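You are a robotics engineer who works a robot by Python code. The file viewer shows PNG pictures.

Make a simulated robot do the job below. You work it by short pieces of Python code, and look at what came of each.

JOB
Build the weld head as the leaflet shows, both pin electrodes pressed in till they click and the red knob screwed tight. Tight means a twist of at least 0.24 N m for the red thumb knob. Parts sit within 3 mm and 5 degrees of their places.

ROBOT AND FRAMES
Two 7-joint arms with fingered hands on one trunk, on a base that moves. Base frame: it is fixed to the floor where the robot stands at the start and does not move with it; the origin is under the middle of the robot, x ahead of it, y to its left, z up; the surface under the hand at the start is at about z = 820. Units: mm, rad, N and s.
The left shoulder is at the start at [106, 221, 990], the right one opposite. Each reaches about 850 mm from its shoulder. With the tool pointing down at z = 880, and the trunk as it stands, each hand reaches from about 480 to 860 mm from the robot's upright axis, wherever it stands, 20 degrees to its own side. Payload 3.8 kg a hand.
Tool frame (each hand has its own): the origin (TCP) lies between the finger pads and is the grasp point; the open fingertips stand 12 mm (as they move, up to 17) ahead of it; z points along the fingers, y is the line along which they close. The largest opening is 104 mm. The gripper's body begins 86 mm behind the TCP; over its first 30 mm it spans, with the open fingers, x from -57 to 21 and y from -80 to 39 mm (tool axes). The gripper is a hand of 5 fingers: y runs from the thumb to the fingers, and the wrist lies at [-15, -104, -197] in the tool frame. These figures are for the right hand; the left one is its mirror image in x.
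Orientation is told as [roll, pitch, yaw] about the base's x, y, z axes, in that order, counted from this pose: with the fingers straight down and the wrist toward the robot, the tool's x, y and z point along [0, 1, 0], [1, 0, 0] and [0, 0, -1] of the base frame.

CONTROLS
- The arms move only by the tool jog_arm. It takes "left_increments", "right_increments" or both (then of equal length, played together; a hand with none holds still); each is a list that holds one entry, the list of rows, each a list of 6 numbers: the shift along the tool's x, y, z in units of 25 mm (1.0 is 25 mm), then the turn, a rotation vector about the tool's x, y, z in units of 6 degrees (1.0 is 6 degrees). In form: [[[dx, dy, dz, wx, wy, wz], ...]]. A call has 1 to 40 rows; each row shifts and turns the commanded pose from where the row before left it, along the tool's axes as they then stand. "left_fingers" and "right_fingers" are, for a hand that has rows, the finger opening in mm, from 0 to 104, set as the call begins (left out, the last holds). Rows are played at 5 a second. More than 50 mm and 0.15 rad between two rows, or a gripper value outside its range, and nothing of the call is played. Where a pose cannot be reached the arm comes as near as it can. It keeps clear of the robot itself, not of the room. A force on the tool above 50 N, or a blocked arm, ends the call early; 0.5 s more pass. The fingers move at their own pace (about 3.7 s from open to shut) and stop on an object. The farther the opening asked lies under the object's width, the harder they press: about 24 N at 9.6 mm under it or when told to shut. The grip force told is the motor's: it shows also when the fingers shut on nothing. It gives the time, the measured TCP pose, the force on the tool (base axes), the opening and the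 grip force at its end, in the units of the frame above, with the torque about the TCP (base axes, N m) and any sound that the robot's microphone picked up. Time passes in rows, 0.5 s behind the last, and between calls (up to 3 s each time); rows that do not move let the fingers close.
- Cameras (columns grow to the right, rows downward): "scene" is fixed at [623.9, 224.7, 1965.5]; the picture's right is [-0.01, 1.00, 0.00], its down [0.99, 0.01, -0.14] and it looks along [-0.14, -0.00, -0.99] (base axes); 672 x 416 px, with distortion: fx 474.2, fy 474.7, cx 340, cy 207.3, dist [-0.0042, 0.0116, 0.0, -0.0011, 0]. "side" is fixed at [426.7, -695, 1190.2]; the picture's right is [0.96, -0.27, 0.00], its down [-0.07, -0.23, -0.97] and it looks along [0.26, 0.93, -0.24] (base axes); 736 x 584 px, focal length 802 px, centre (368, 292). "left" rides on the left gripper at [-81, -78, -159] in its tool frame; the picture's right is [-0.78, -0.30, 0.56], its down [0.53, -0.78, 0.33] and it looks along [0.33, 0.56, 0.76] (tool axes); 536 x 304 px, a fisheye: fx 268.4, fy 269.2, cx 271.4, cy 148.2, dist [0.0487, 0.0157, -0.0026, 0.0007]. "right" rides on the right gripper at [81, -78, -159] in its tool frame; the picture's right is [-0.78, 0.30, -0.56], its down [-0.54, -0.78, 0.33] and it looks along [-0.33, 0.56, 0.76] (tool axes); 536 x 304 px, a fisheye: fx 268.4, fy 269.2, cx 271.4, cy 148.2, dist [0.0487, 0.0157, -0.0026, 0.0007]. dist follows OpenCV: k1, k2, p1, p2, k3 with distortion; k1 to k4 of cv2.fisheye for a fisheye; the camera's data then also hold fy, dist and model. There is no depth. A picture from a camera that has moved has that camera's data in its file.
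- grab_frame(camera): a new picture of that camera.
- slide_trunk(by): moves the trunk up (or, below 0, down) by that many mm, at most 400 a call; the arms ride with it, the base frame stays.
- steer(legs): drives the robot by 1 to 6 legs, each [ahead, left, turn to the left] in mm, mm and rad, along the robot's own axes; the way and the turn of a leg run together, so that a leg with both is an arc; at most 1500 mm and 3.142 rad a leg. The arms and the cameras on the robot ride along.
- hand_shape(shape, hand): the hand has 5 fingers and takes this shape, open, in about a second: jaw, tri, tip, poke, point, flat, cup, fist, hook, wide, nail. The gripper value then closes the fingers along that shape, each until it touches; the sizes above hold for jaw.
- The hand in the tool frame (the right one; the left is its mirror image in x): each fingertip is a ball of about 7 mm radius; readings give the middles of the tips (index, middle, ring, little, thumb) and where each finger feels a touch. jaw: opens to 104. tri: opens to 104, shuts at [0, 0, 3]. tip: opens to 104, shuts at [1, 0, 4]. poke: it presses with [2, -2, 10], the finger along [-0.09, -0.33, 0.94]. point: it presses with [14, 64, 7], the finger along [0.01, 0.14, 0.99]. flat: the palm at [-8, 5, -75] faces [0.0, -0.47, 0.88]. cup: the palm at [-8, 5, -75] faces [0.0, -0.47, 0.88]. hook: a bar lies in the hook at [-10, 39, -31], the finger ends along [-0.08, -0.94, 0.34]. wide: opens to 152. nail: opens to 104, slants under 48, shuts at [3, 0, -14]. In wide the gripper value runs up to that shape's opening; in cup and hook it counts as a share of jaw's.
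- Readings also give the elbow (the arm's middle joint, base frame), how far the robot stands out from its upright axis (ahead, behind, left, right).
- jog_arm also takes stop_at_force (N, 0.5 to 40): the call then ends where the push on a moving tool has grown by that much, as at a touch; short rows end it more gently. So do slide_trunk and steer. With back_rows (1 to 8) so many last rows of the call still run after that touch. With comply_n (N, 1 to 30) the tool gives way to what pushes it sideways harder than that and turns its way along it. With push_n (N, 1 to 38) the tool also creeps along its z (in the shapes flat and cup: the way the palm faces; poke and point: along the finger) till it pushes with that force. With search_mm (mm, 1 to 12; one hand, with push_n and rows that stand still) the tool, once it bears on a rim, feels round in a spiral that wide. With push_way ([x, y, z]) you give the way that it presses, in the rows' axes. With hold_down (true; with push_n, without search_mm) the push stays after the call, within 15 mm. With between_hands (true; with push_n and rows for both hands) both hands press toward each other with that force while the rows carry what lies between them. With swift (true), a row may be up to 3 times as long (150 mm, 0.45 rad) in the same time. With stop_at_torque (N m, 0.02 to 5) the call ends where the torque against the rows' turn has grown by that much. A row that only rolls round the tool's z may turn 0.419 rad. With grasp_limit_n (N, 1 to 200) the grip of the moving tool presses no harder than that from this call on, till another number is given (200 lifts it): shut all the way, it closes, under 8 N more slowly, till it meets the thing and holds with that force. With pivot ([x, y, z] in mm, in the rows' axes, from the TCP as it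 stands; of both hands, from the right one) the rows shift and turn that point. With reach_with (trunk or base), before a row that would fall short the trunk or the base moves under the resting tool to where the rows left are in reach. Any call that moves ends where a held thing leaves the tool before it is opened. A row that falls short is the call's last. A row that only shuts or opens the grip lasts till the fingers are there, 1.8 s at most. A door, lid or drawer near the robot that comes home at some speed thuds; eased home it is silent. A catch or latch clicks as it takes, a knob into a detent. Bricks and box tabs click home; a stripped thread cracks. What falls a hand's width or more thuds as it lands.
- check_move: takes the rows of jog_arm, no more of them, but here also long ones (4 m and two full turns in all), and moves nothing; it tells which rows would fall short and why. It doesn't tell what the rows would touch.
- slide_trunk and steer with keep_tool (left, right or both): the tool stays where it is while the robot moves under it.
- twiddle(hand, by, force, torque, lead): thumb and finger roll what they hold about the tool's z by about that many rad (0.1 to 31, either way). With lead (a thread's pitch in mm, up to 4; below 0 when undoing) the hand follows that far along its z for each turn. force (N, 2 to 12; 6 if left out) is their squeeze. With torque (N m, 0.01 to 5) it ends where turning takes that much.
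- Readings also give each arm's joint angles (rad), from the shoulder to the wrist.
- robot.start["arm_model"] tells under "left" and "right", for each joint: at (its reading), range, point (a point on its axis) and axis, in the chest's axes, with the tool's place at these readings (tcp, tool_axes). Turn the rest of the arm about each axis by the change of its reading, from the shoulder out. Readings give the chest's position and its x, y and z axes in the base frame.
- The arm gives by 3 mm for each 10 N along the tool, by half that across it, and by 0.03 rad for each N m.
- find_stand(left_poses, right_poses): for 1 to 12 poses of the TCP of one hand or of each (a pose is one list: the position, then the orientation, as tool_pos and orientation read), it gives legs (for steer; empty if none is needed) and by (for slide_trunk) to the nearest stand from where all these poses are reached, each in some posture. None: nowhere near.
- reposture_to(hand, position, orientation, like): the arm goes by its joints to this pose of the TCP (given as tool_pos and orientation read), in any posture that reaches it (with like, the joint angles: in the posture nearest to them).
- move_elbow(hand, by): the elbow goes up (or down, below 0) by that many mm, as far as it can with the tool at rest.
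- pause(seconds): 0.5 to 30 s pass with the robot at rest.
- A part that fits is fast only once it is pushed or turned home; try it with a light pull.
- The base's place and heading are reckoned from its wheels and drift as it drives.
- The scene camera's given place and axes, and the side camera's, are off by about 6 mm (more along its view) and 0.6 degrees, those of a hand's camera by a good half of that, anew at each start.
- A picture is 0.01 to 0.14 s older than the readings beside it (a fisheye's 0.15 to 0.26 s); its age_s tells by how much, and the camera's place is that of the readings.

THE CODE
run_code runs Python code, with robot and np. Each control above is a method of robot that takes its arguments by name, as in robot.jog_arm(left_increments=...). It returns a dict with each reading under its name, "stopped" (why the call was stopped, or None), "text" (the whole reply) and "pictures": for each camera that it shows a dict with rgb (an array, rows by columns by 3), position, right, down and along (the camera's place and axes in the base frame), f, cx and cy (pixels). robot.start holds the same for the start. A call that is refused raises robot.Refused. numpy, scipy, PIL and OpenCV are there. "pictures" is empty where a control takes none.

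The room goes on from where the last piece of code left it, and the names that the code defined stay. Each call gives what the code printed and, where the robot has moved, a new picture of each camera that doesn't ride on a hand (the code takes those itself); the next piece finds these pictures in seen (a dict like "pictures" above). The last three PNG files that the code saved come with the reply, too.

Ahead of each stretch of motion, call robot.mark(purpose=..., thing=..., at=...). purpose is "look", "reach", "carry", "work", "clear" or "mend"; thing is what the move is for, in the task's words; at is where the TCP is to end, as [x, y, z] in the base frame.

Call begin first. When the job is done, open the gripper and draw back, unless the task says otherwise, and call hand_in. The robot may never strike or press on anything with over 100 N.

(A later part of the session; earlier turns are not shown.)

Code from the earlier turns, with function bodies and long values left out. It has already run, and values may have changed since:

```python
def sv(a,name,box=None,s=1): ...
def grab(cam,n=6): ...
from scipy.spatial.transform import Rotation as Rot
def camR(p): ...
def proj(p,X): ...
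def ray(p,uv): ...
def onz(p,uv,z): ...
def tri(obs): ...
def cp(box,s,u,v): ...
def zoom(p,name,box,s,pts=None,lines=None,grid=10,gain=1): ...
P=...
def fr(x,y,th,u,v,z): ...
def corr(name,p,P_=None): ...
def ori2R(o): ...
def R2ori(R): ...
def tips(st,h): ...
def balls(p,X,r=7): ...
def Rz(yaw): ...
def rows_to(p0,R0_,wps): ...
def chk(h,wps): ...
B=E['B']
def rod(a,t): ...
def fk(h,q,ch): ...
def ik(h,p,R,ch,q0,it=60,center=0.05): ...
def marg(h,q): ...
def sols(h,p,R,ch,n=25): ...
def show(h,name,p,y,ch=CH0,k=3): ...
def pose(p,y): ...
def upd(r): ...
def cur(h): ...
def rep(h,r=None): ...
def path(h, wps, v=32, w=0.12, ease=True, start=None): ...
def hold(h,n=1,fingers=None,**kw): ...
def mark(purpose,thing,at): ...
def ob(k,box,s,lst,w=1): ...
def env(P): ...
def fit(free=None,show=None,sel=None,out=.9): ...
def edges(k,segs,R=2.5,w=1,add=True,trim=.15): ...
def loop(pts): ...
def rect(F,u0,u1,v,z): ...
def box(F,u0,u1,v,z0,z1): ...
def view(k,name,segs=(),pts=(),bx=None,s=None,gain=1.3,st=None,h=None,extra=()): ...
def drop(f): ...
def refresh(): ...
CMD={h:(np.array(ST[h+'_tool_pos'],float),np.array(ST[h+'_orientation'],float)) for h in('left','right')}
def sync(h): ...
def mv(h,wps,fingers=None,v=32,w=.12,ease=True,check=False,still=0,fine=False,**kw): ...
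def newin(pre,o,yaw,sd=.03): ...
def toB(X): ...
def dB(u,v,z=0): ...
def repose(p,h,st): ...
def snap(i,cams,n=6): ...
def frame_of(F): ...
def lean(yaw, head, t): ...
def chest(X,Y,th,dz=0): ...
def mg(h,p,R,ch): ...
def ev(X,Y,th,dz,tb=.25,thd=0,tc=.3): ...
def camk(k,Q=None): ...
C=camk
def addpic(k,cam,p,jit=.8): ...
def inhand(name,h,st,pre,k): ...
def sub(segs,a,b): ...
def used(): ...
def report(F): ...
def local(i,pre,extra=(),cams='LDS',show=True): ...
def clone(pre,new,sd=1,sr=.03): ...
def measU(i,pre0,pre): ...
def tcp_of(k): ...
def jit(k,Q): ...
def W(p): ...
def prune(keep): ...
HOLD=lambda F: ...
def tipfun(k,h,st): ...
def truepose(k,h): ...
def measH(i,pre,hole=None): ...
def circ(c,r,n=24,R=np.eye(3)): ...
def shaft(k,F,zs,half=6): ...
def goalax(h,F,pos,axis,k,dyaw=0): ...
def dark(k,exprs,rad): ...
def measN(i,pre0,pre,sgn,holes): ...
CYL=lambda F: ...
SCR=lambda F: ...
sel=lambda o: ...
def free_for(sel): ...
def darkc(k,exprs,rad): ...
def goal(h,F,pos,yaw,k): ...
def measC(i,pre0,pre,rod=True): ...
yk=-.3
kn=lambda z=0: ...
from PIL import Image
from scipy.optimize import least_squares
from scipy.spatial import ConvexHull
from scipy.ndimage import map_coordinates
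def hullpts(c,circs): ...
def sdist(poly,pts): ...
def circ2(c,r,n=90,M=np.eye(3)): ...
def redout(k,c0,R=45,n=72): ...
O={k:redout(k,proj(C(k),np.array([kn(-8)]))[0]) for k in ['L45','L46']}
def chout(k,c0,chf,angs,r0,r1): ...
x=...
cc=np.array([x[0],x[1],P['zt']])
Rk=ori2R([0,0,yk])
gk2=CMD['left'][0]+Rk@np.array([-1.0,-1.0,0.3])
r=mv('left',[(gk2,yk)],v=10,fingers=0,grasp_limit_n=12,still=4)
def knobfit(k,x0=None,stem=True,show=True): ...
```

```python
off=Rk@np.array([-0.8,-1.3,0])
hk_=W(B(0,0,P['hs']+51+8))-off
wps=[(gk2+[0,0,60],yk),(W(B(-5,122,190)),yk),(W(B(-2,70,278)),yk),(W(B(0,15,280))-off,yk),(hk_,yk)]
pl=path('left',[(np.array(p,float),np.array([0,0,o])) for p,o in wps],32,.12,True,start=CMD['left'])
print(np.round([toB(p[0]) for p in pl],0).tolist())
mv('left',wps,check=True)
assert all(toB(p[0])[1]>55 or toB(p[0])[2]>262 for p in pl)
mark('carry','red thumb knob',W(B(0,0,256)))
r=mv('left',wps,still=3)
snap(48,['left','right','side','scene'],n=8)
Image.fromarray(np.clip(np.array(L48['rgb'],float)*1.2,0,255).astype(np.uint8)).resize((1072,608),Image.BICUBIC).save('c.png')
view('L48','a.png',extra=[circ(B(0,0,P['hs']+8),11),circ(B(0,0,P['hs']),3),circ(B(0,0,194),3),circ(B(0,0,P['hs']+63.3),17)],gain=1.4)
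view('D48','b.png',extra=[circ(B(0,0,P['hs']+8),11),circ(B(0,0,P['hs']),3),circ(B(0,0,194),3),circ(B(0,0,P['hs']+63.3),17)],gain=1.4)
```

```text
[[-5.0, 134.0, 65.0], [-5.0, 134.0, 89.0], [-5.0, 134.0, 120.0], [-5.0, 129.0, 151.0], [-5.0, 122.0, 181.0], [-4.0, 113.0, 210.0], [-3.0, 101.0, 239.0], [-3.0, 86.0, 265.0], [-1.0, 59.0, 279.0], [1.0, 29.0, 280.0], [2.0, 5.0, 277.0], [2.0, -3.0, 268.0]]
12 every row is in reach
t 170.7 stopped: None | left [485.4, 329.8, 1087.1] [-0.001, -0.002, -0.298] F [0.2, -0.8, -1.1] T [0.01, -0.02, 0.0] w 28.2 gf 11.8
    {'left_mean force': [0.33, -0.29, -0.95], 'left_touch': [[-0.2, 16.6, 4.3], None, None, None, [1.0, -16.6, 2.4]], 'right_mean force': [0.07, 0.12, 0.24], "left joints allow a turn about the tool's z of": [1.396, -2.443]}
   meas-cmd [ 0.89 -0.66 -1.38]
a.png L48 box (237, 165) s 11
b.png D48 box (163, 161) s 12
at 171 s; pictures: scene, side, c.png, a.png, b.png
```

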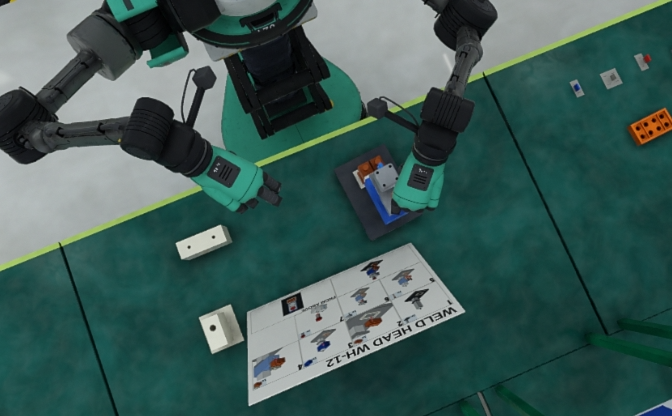

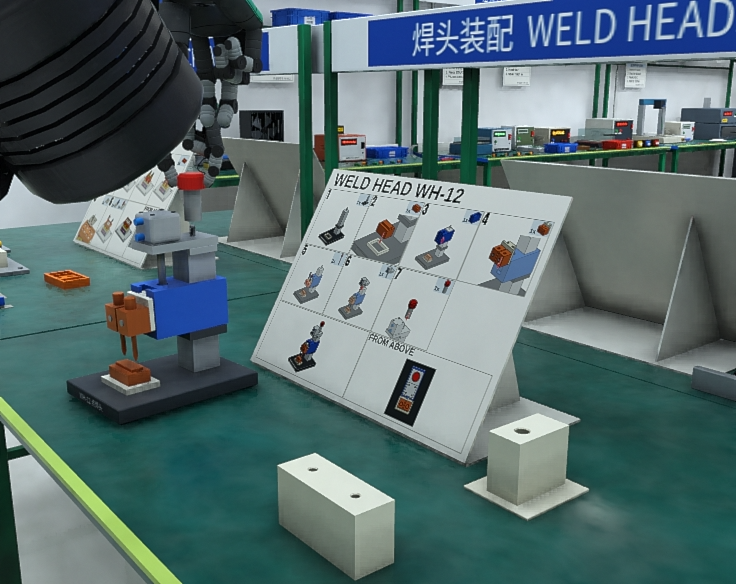

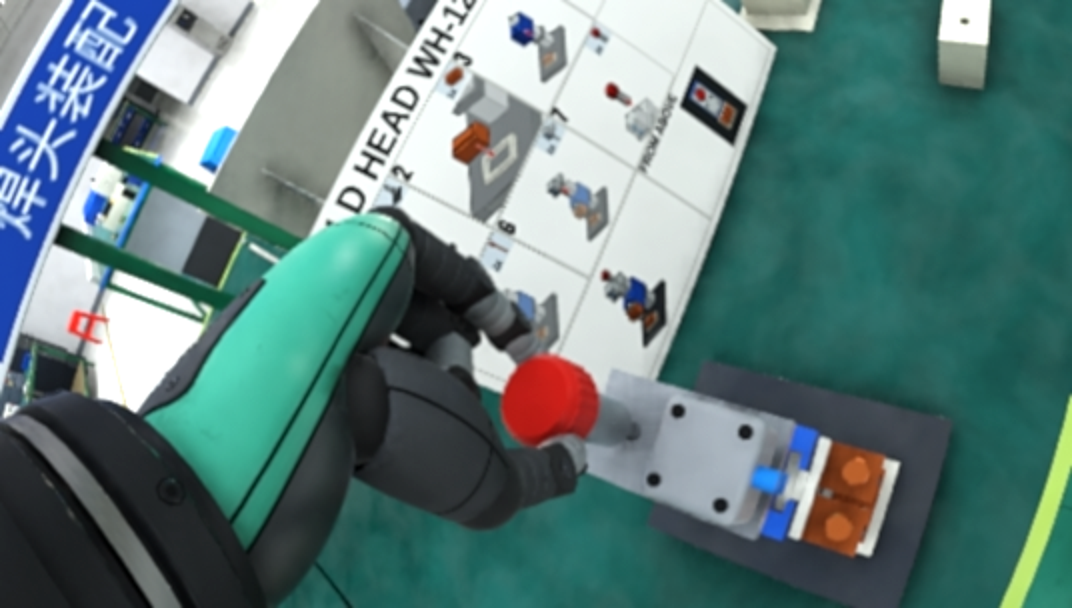

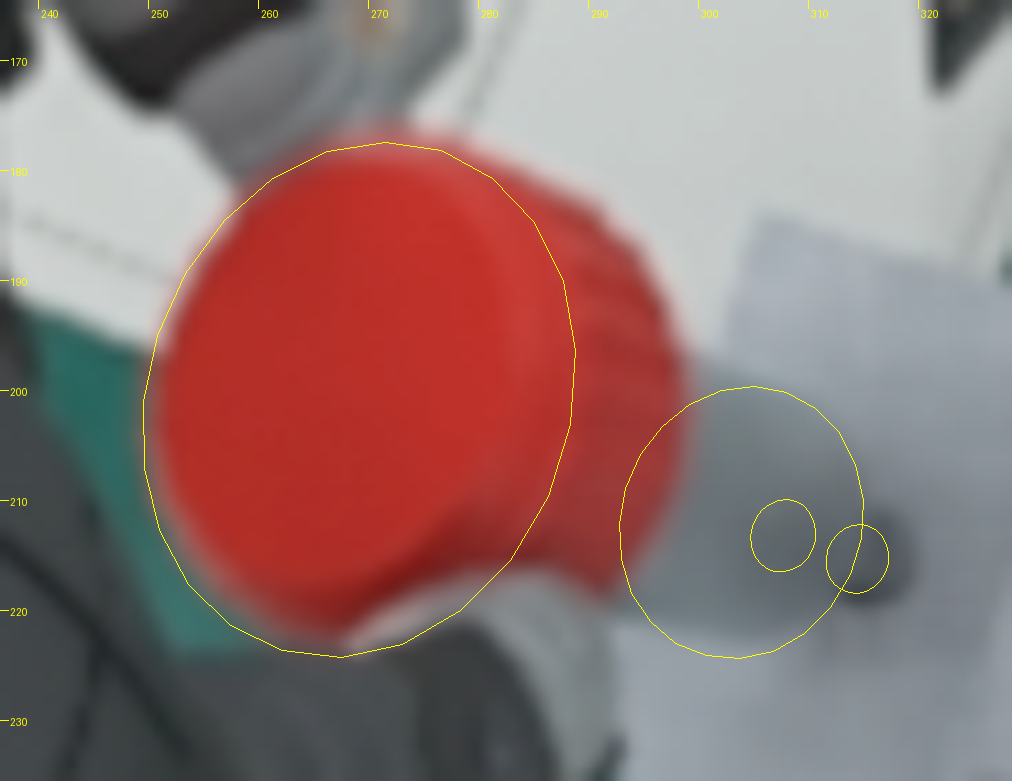

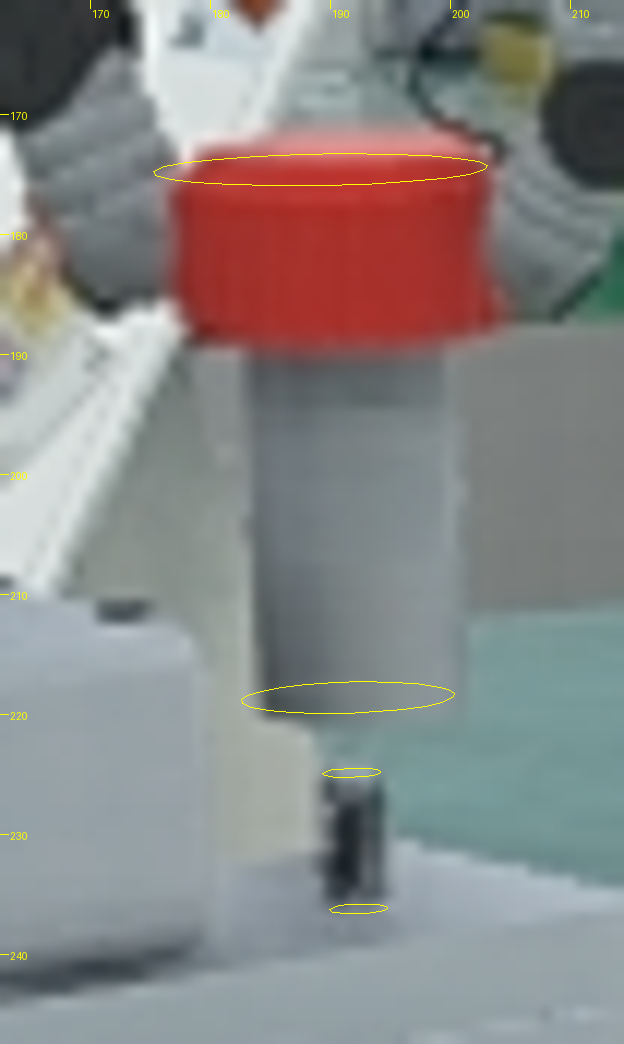

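```python
d=np.array([1.4,-0.85,-1.2])
ex=[circ(B(0,0,P['hs']+8)+d,11),circ(B(0,0,P['hs']),3),circ(B(0,0,194),3),circ(B(0,0,194),4.3),circ(B(0,0,P['hs']+63.3)+d,17),circ(B(0,0,P['hs']+49.1)+d,17)]
view('L48','a.png',extra=ex,bx=(285,185,335,235),s=20,gain=1.4)
view('R48','b.png',extra=ex,s=18,gain=1.3)
im=np.array(D48['rgb'],float)
for y in (213,216,219,227,230,233):
    print(y,np.round(im[y,179:207].mean(1)).astype(int).tolist())
for y in (213,216,219): print(y,np.round(im[y,196:207,1]-im[y,196:207,0]).astype(int).tolist())
print(proj(C('D48'),[B(0,0,P['hs']-6),B(0,0,P['hs']+11),B(0,0,P['hs']+11)+d]))
```

```text
a.png L48 box (285, 185) s 20
b.png R48 box (186, -4) s 18
213 [118, 126, 131, 133, 141, 73, 58, 67, 70, 73, 78, 85, 91, 96, 100, 104, 109, 113, 114, 116, 117, 110, 105, 121, 119, 113, 113, 114]
216 [139, 130, 134, 136, 142, 88, 52, 58, 64, 67, 73, 81, 89, 95, 98, 104, 109, 112, 114, 116, 121, 116, 105, 113, 113, 113, 113, 114]
219 [142, 138, 139, 140, 143, 107, 49, 50, 57, 63, 69, 78, 87, 94, 97, 102, 109, 112, 115, 116, 119, 114, 109, 115, 116, 115, 114, 114]
227 [135, 132, 137, 137, 138, 142, 142, 142, 145, 150, 110, 57, 61, 62, 57, 48, 102, 117, 116, 115, 117, 116, 115, 115, 114, 113, 111, 109]
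230 [135, 133, 137, 136, 138, 142, 142, 143, 145, 148, 119, 64, 21, 22, 44, 50, 109, 102, 102, 96, 101, 102, 103, 105, 107, 108, 108, 108]
233 [136, 133, 140, 136, 130, 125, 121, 118, 115, 114, 80, 38, 16, 24, 68, 69, 125, 149, 147, 147, 152, 156, 157, 159, 162, 163, 155, 154]
213 [9, 10, 11, 11, 13, 17, 22, 27, 29, 30, 30]
216 [11, 11, 11, 11, 13, 19, 27, 33, 34, 35, 35]
219 [12, 11, 12, 13, 15, 21, 29, 35, 37, 37, 37]
[[192.04 229.59]
 [191.37 216.27]
 [192.59 217.27]]
at 171 s; pictures: a.png, b.png
```

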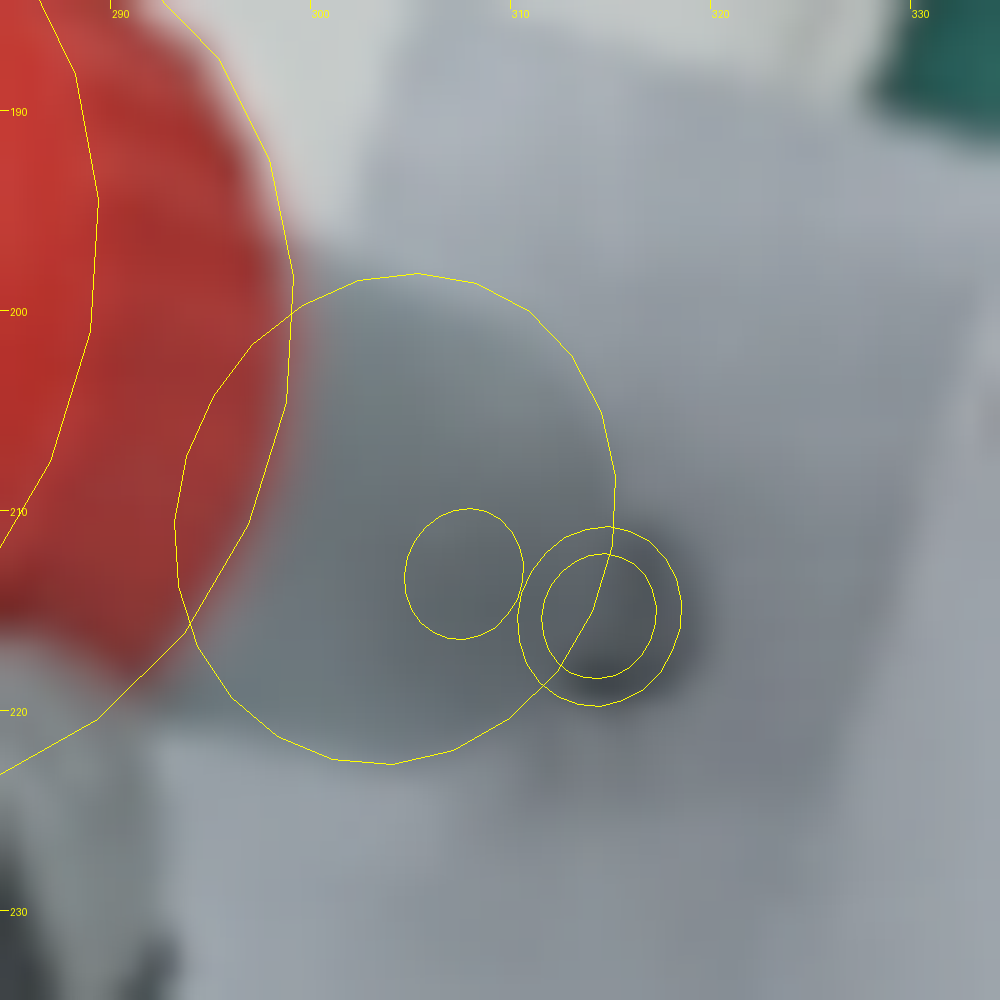

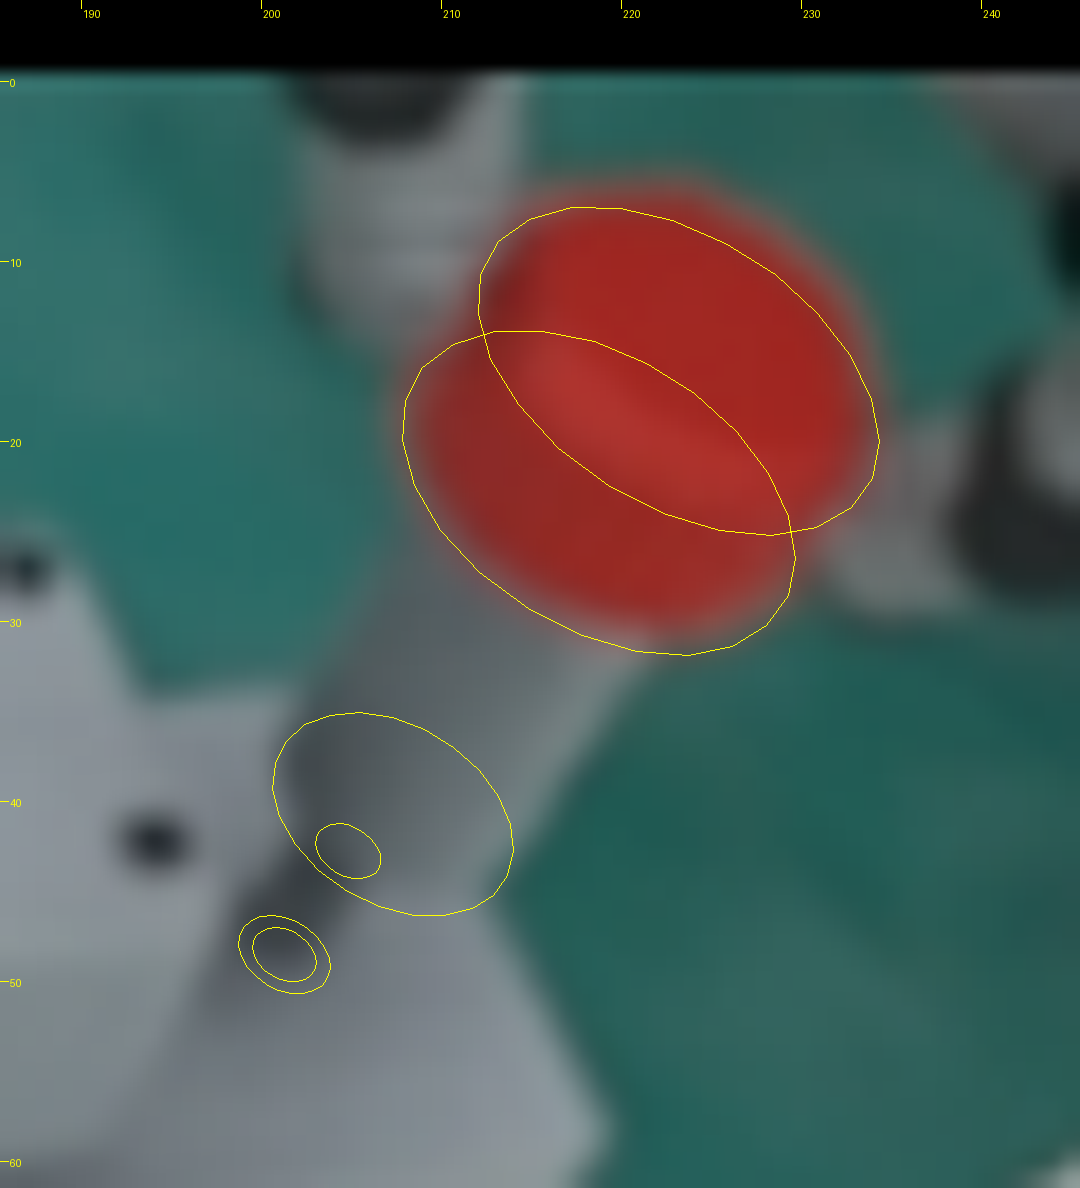

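```python
p0=CMD['left'][0].copy(); p1=p0+[-1.55,0.3,-3]; p2=p1+[0,0,-15]
mark('carry','red thumb knob',p1+[0,0,-8])
r=mv('left',[(p1,yk),(p2,yk)],v=2,ease=False,stop_at_force=3.5)
r=upd(robot.pause(seconds=.5)); rep('left',r)
snap(49,['left','right','side'],n=8)
dz=r['left_tool_pos'][2]-ST48['left_tool_pos'][2]; print(dz)
d=np.array([0,0,-1.2+dz])
ex=[circ(B(0,0,P['hs']+8)+d,11),circ(B(0,0,P['hs']),3),circ(B(0,0,194),3),circ(B(0,0,P['hs']+63.3)+d,17),circ(B(0,0,P['hs']+49.1)+d,17)]
view('L49','a.png',extra=ex,gain=1.4)
view('D49','b.png',extra=ex,bx=(160,165,225,250),s=12,gain=1.4)
```

```text
t 173.3 stopped: stopped in row 10 (left hand): the force on the tool changed by as much as was asked; the commanded pose now lies on the row's line, as far along as the tool got | left [484.5, 330.2, 1072.6] [-0.001, -0.002, -0.298] F [-0.9, -2.0, -1.9] T [-0.02, -0.04, -0.05] w 27.9 gf 12.3
    {'left_touch': [[0.0, 15.8, 3.4], None, None, None, [0.3, -16.5, 3.0]], "left joints allow a turn about the tool's z of": [1.396, -2.618], 'stopped in row 10 (left hand)': "the force on the tool changed by as much as was asked; the commanded pose now lies on the row's line, as far along as the tool got"}
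   meas-cmd [ 1.54 -0.56  2.12]
t 173.9 stopped: None | left [484.5, 330.3, 1072.6] [-0.001, -0.002, -0.298] F [-1.8, -1.5, -1.0] T [0.03, -0.02, 0.01] w 27.9 gf 11.9
    {'left_mean force': [-1.55, -2.03, -1.42], 'left_touch': [[0.4, 16.1, 4.5], None, None, None, [-0.1, -17.3, 2.8]], 'right_mean force': [-0.32, -0.04, 0.15]}
-14.5
a.png L49 box (238, 164) s 12
b.png D49 box (160, 165) s 12
at 174 s; pictures: scene, side, a.png, b.png
```

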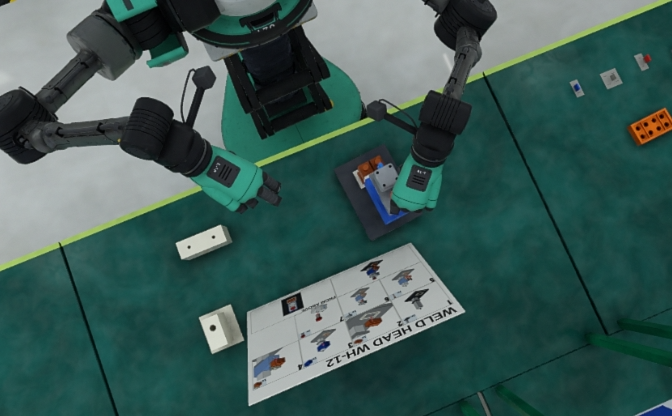

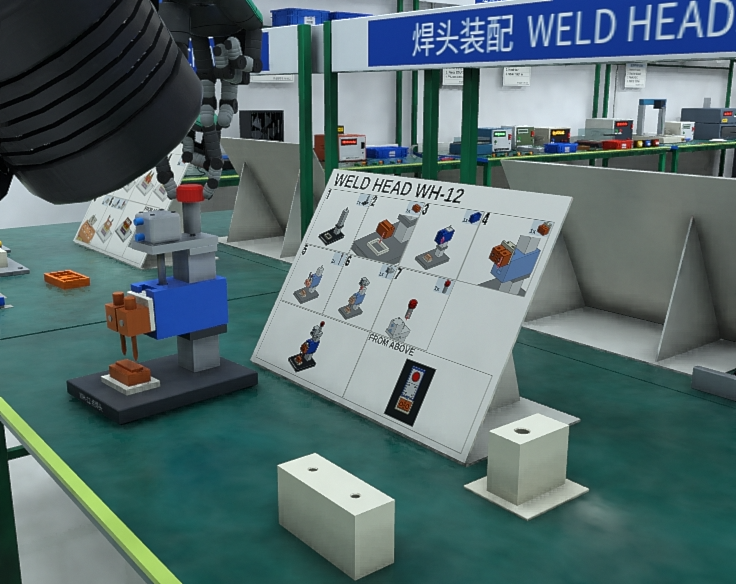

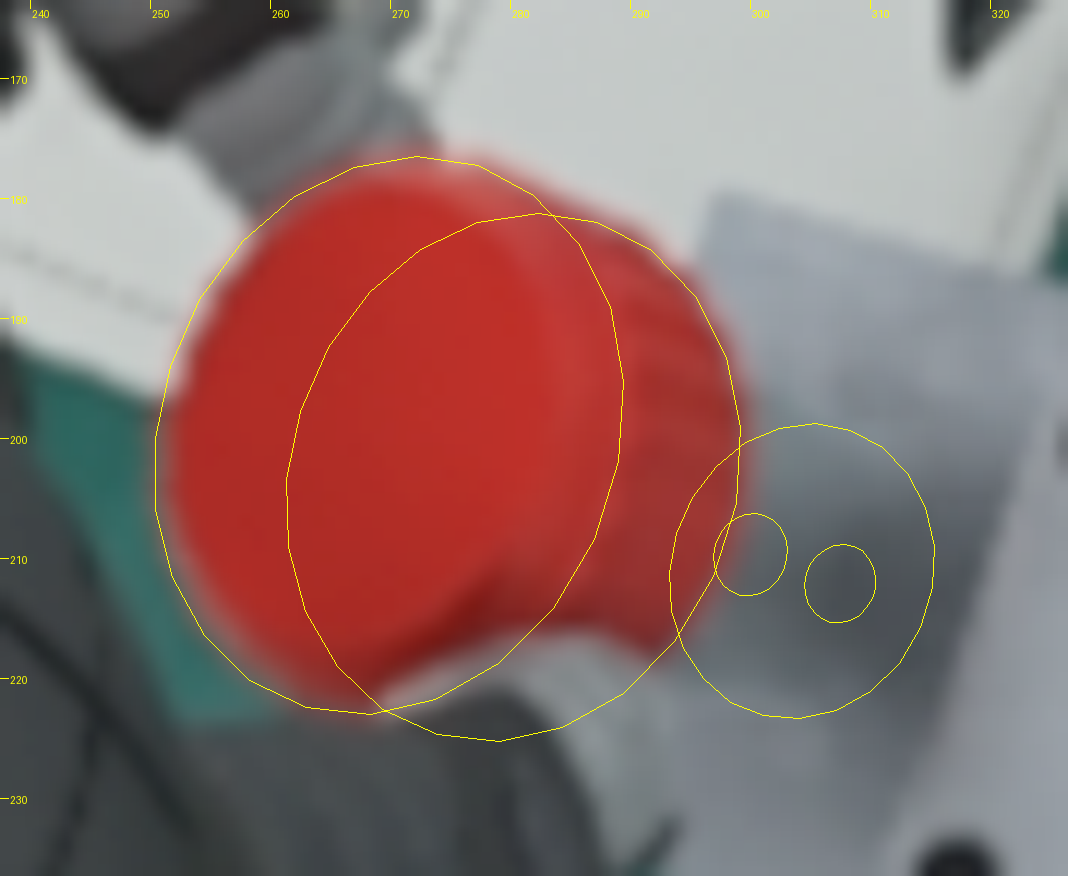

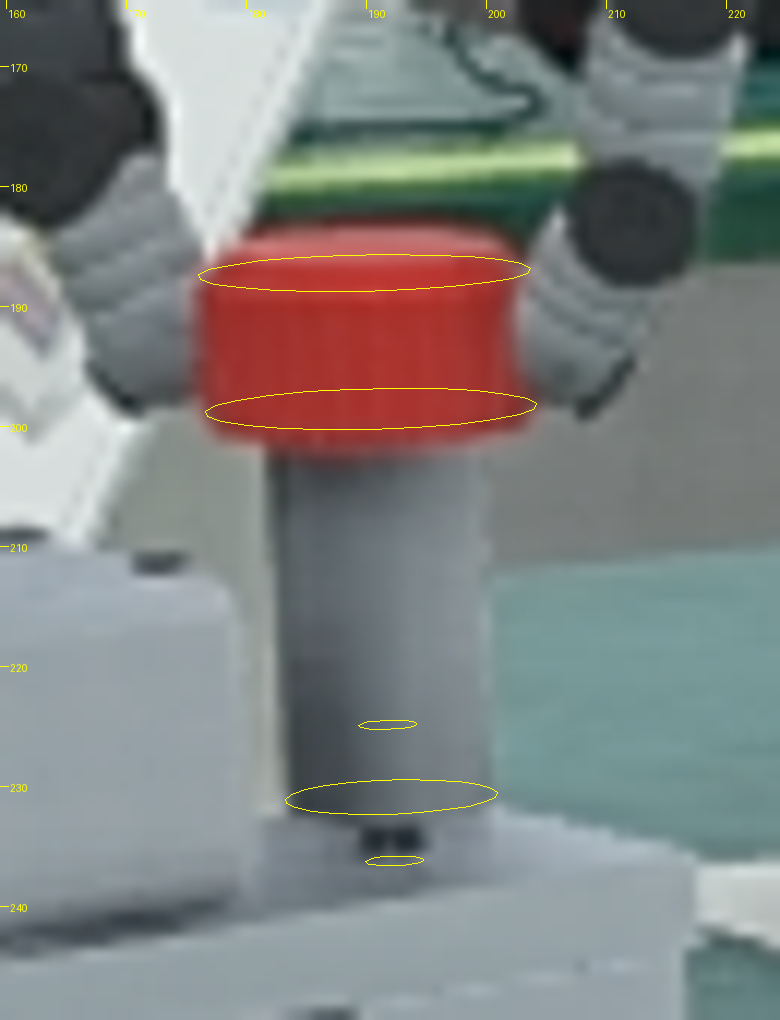

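```python
xk=knobfit('L49',x0=[-1,-1,3,0,0],stem=False,show=False)
pc=CMD['left'][0]+Rk@np.array([-1.0,-0.5,0.4])
mark('work','red thumb knob',pc+[0,0,-5])
r=mv('left',[(pc,yk)],v=2,fingers=24,grasp_limit_n=200)
r=upd(robot.twiddle(hand='left',by=6.3,force=8,torque=0.32,lead=1.25)); rep('left',r); sync('left'); print(r['text'][:700])
snap(50,['left','right','side'],n=8)
view('L50','a.png',extra=ex,gain=1.4)
view('D50','b.png',extra=ex,bx=(160,165,225,250),s=12,gain=1.4)
```

```text
L49 head centre in tool [-0.32 -0.25  4.7 ] tilt [-0.  0.] foot in tool [-0.32 -0.24 52.9 ] rms 2.0961374995772433
t 174.7 stopped: None | left [484.0, 330.0, 1072.5] [0.001, -0.004, -0.298] F [1.5, 0.5, 0.6] T [-0.04, -0.01, 0.07] w 28.0 gf 8.6
    {'left_touch': [[-1.2, 16.1, 4.0], None, None, None, [-0.3, -15.7, 2.9]], "left joints allow a turn about the tool's z of": [1.396, -2.618]}
   meas-cmd [0.27 0.61 0.3 ]
t 197.1 stopped: None | left [482.0, 329.5, 1072.5] [-0.001, -0.002, -0.298] F [-0.5, 0.2, 0.1] T [0.05, -0.01, -0.03] w 35.9 gf 0.1
    {'fingers rolled': 6.301, 'strokes': 11}
time_s: 197.1
left_tool_pos: [482.0, 329.5, 1072.5]
left_orientation: [-0.001, -0.002, -0.298]
left_wrist_force: [-0.5, 0.2, 0.1]
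left_wrist_torque: [0.05, -0.01, -0.03]
left_grip_width: 35.9
left_gripper_force: 0.1
left_shape: tip
left_fingertips: [[0.3, 24.5, 3.8], [8.3, -2.8, -50.3], [24.5, -5.4, -59.0], [37.2, -7.8, -64.4], [0.2, -25.7, 3.2]]
left_joint angles: [1.536, 0.565, -0.805, 1.59, 1.274, -1.569, 0.11]
left_elbow: [134.5, 461.0, 1078.3]
right_tool_pos: [479.8, 69.7, 1170.2]
right_orientation: [0.0, 0.0, 1.097]
right_wrist_force: [-0.9, 0.1, -0.6]
right_wrist_torque: [0.0, 0.0, -0.04]
right_grip_width: 58.5
right_gripper_force: 0.0
right_shape: tri
right_fingertips: [[8.0, 36.6, 4
a.png L50 box (236, 163) s 12
b.png D50 box (160, 165) s 12
at 197 s; pictures: scene, side, a.png, b.png
```

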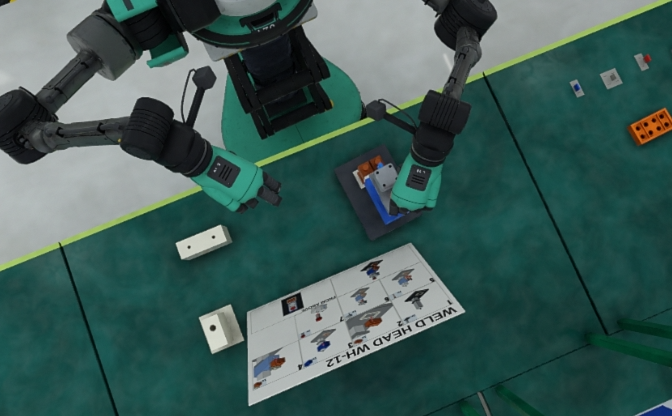

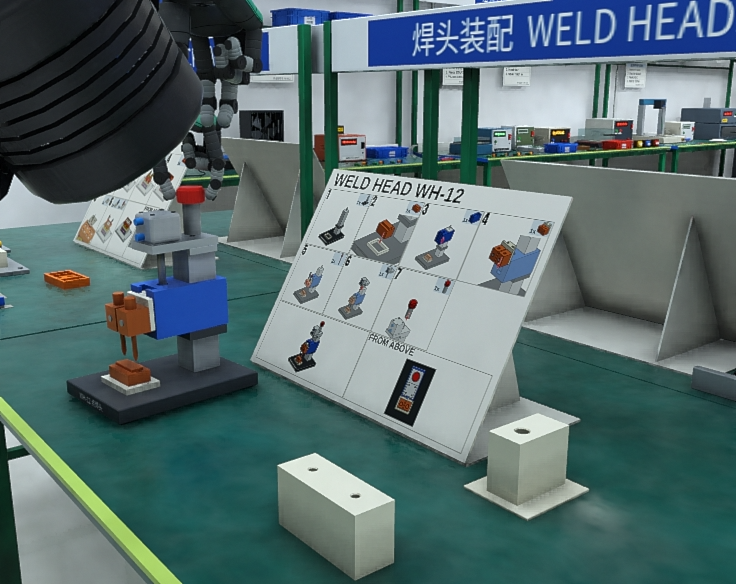

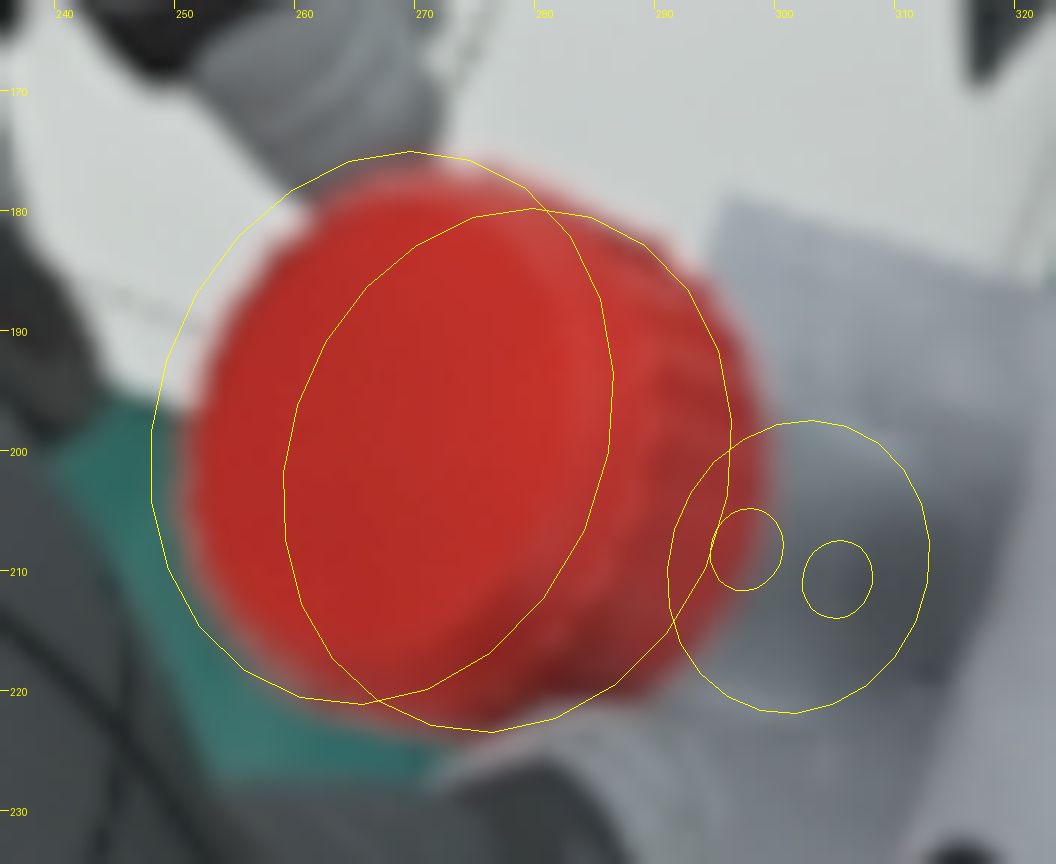

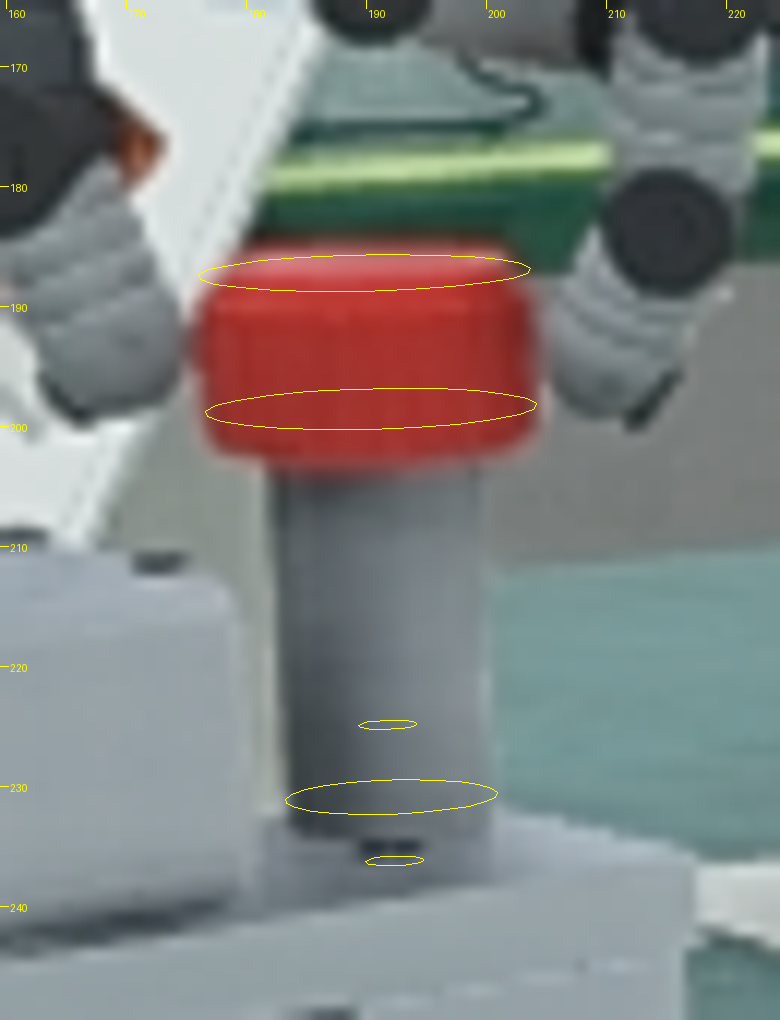

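```python
def kbot(k):
    im=np.array(globals()[k]['rgb'],float); v=(im[...,0]-im[...,1])[195:215,186:196].mean(1); v=(v-v[-3:].mean())/(v[:3].mean()-v[-3:].mean()); return 194.5+v.sum()
def ktop(k):
    im=np.array(globals()[k]['rgb'],float); v=(im[...,0])[181:196,186:196].mean(1); return np.round(v).astype(int).tolist()
print(kbot('D49'),kbot('D50'),(kbot('D50')-kbot('D49'))*1.25); print(ktop('D49'),ktop('D50'))
print(r['text'][-500:])
mark('work','red thumb knob',CMD['left'][0]+[0,0,-4])
r=upd(robot.twiddle(hand='left',by=25,force=8,torque=0.32,lead=1.5)); rep('left',r); sync('left'); print(r['text'][-500:])
snap(51,['left','right','side'],n=8)
print(kbot('D51'),(kbot('D51')-kbot('D50'))*1.25)
view('L51','a.png',extra=ex,gain=1.4)
view('D51','b.png',extra=ex,bx=(160,165,225,250),s=12,gain=1.4)
```

```text
201.95077581594435 203.5060874377421 1.944139527247195
[33, 29, 56, 146, 174, 178, 165, 166, 167, 148, 143, 143, 144, 143, 143] [29, 20, 20, 39, 96, 173, 189, 174, 170, 167, 154, 143, 140, 140, 139]
s: [[8.0, 36.6, 4.4], [-8.5, 36.6, 4.6], [-24.7, -6.6, -56.4], [-35.5, -7.6, -62.5], [-0.1, -37.4, 3.7]]
right_joint angles: [2.224, 0.991, -1.346, 1.876, 1.824, -1.452, 0.339]
right_elbow: [394.6, -308.3, 1202.1]
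trunk travel left (down, up): [-194.0, 262.0]
robot x, y, heading: [0.6, 0.7, 0.446]
stands out: [636.0, 365.0, 440.0, 521.0]
chest position: [20.1, 9.5, 1121.0]
chest axes: [[0.8884, 0.4224, -0.18], [-0.4294, 0.9031, 0.0001], [0.1626, 0.0772, 0.9837]]
fingers rolled: 6.301
strokes: 11
t 279.7 stopped: None | left [478.8, 349.6, 1068.9] [0.005, 0.0, 0.452] F [-0.3, 0.6, 0.4] T [0.0, 0.0, 0.01] w 61.5 gf 0.0
    {'left_mean force': [0.14, 3.02, 0.48], 'right_mean force': [-0.07, 0.06, -0.07], 'fingers rolled': 18.448, 'strokes': 27}
ips: [[8.0, 36.6, 4.4], [-8.5, 36.6, 4.6], [-24.7, -6.6, -56.4], [-35.5, -7.6, -62.5], [-0.1, -37.4, 3.7]]
right_joint angles: [2.227, 0.993, -1.353, 1.876, 1.824, -1.449, 0.339]
right_elbow: [392.6, -310.6, 1204.6]
trunk travel left (down, up): [-195.0, 262.0]
robot x, y, heading: [0.6, 0.6, 0.446]
stands out: [638.0, 365.0, 449.0, 521.0]
chest position: [20.0, 9.5, 1121.6]
chest axes: [[0.8885, 0.4224, -0.1794], [-0.4294, 0.9031, 0.0], [0.162, 0.077, 0.9838]]
fingers rolled: 18.448
strokes: 27
205.72437238493723 2.7728561839938948
a.png L51 box (256, 153) s 12
b.png D51 box (160, 165) s 12
at 280 s; pictures: scene, side, a.png, b.png
```

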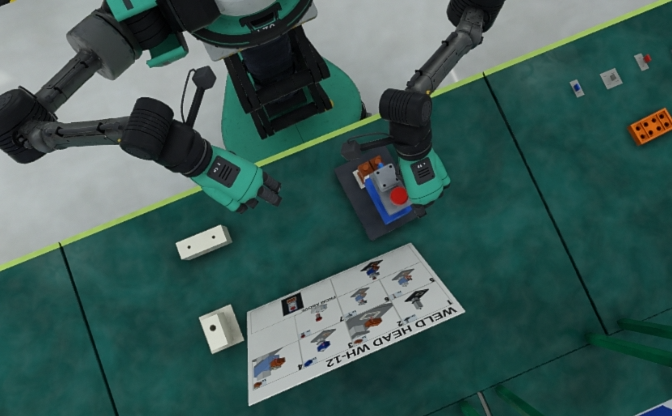

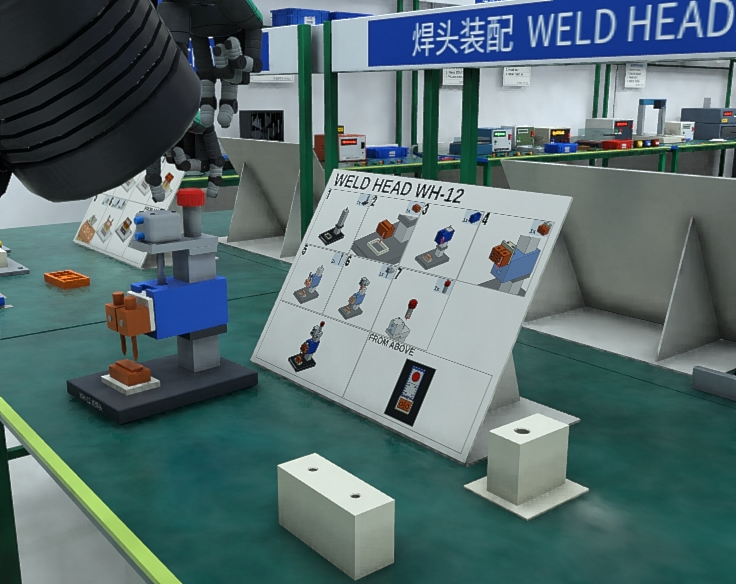

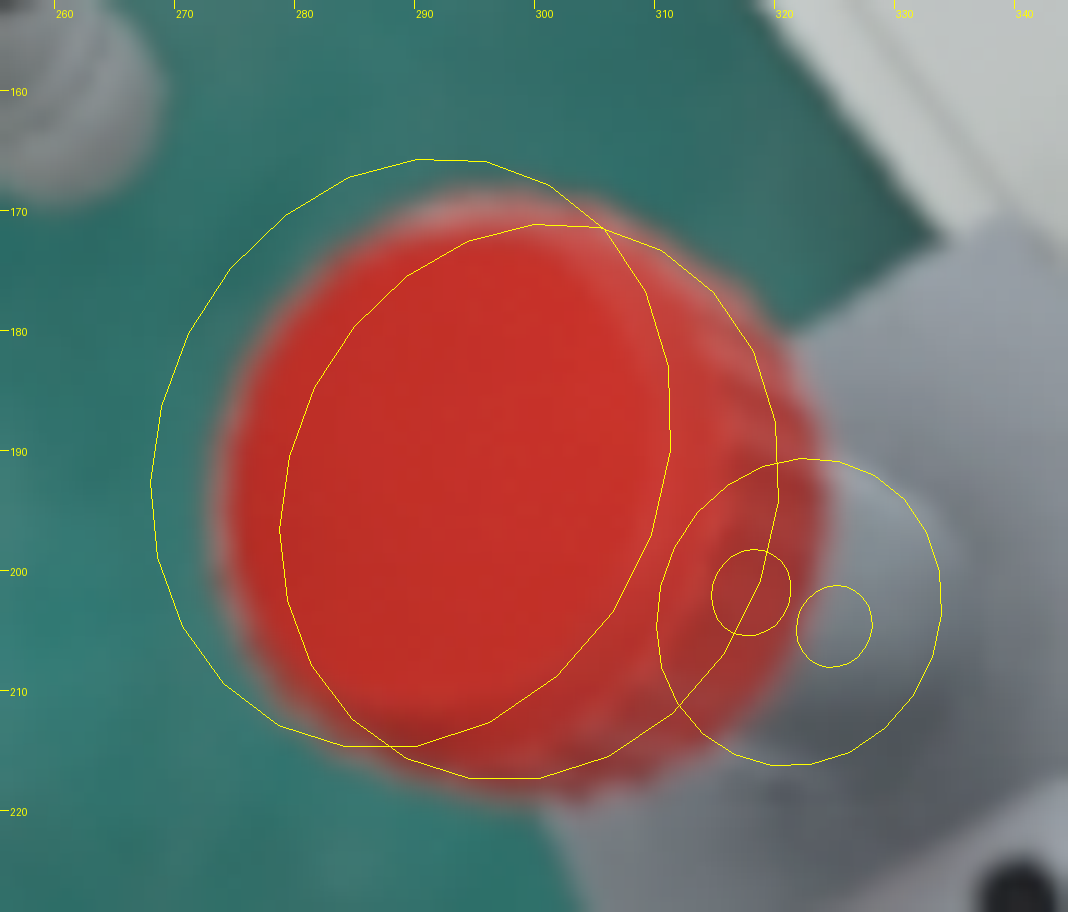

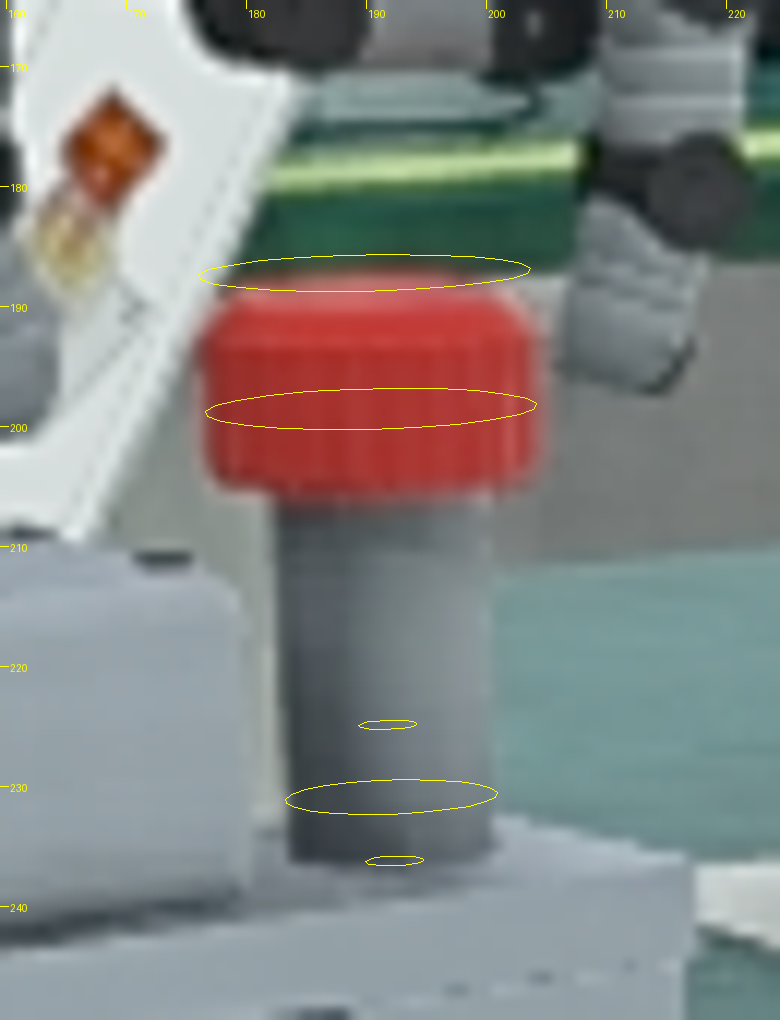

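```python
print(r['text']); print([k for k in r])
a=np.array(D48['rgb'],float)[170:440,50:280]; b=np.array(D51['rgb'],float)[170:440,50:280]
out=np.hstack([b*1.2,128+2*(b-a)]); Image.fromarray(np.clip(out,0,255).astype(np.uint8)).resize((out.shape[1]*3,out.shape[0]*3),Image.BICUBIC).save('a.png')
Image.fromarray(np.clip(np.array(L51['rgb'],float)*1.2,0,255).astype(np.uint8)).resize((1072,608),Image.BICUBIC).save('c.png')
```

```text
time_s: 279.7
left_tool_pos: [478.8, 349.6, 1068.9]
left_orientation: [0.005, 0.0, 0.452]
left_wrist_force: [-0.3, 0.6, 0.4]
left_mean force: [0.14, 3.02, 0.48]
left_wrist_torque: [0.0, 0.0, 0.01]
left_grip_width: 61.5
left_gripper_force: 0.0
left_shape: tip
left_fingertips: [[0.5, 37.6, 3.8], [9.2, -4.6, -48.3], [24.9, -6.8, -56.2], [35.8, -7.5, -61.6], [0.3, -38.6, 3.2]]
left_joint angles: [1.787, 0.641, -1.173, 1.7, 1.093, -1.639, 0.948]
left_elbow: [120.3, 471.6, 1134.0]
right_tool_pos: [479.9, 69.8, 1170.2]
right_orientation: [0.0, 0.0, 1.097]
right_wrist_force: [0.5, 0.1, -0.5]
right_mean force: [-0.07, 0.06, -0.07]
right_wrist_torque: [-0.02, -0.02, 0.02]
right_grip_width: 58.5
right_gripper_force: 0.1
right_shape: tri
right_fingertips: [[8.0, 36.6, 4.4], [-8.5, 36.6, 4.6], [-24.7, -6.6, -56.4], [-35.5, -7.6, -62.5], [-0.1, -37.4, 3.7]]
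right_joint angles: [2.227, 0.993, -1.353, 1.876, 1.824, -1.449, 0.339]
right_elbow: [392.6, -310.6, 1204.6]
trunk travel left (down, up): [-195.0, 262.0]
robot x, y, heading: [0.6, 0.6, 0.446]
stands out: [638.0, 365.0, 449.0, 521.0]
chest position: [20.0, 9.5, 1121.6]
chest axes: [[0.8885, 0.4224, -0.1794], [-0.4294, 0.9031, 0.0], [0.162, 0.077, 0.9838]]
fingers rolled: 18.448
strokes: 27
['stopped', 'text', 'time_s', 'left_tool_pos', 'left_orientation', 'left_wrist_force', 'left_mean force', 'left_wrist_torque', 'left_grip_width', 'left_gripper_force', 'left_shape', 'left_fingertips', 'left_joint angles', 'left_elbow', 'right_tool_pos', 'right_orientation', 'right_wrist_force', 'right_mean force', 'right_wrist_torque', 'right_grip_width', 'right_gripper_force', 'right_shape', 'right_fingertips', 'right_joint angles', 'right_elbow', 'trunk travel left (down, up)', 'robot x, y, heading', 'stands out', 'chest position', 'chest axes', 'fingers rolled', 'strokes', 'pictures']
at 280 s; pictures: a.png, c.png
```

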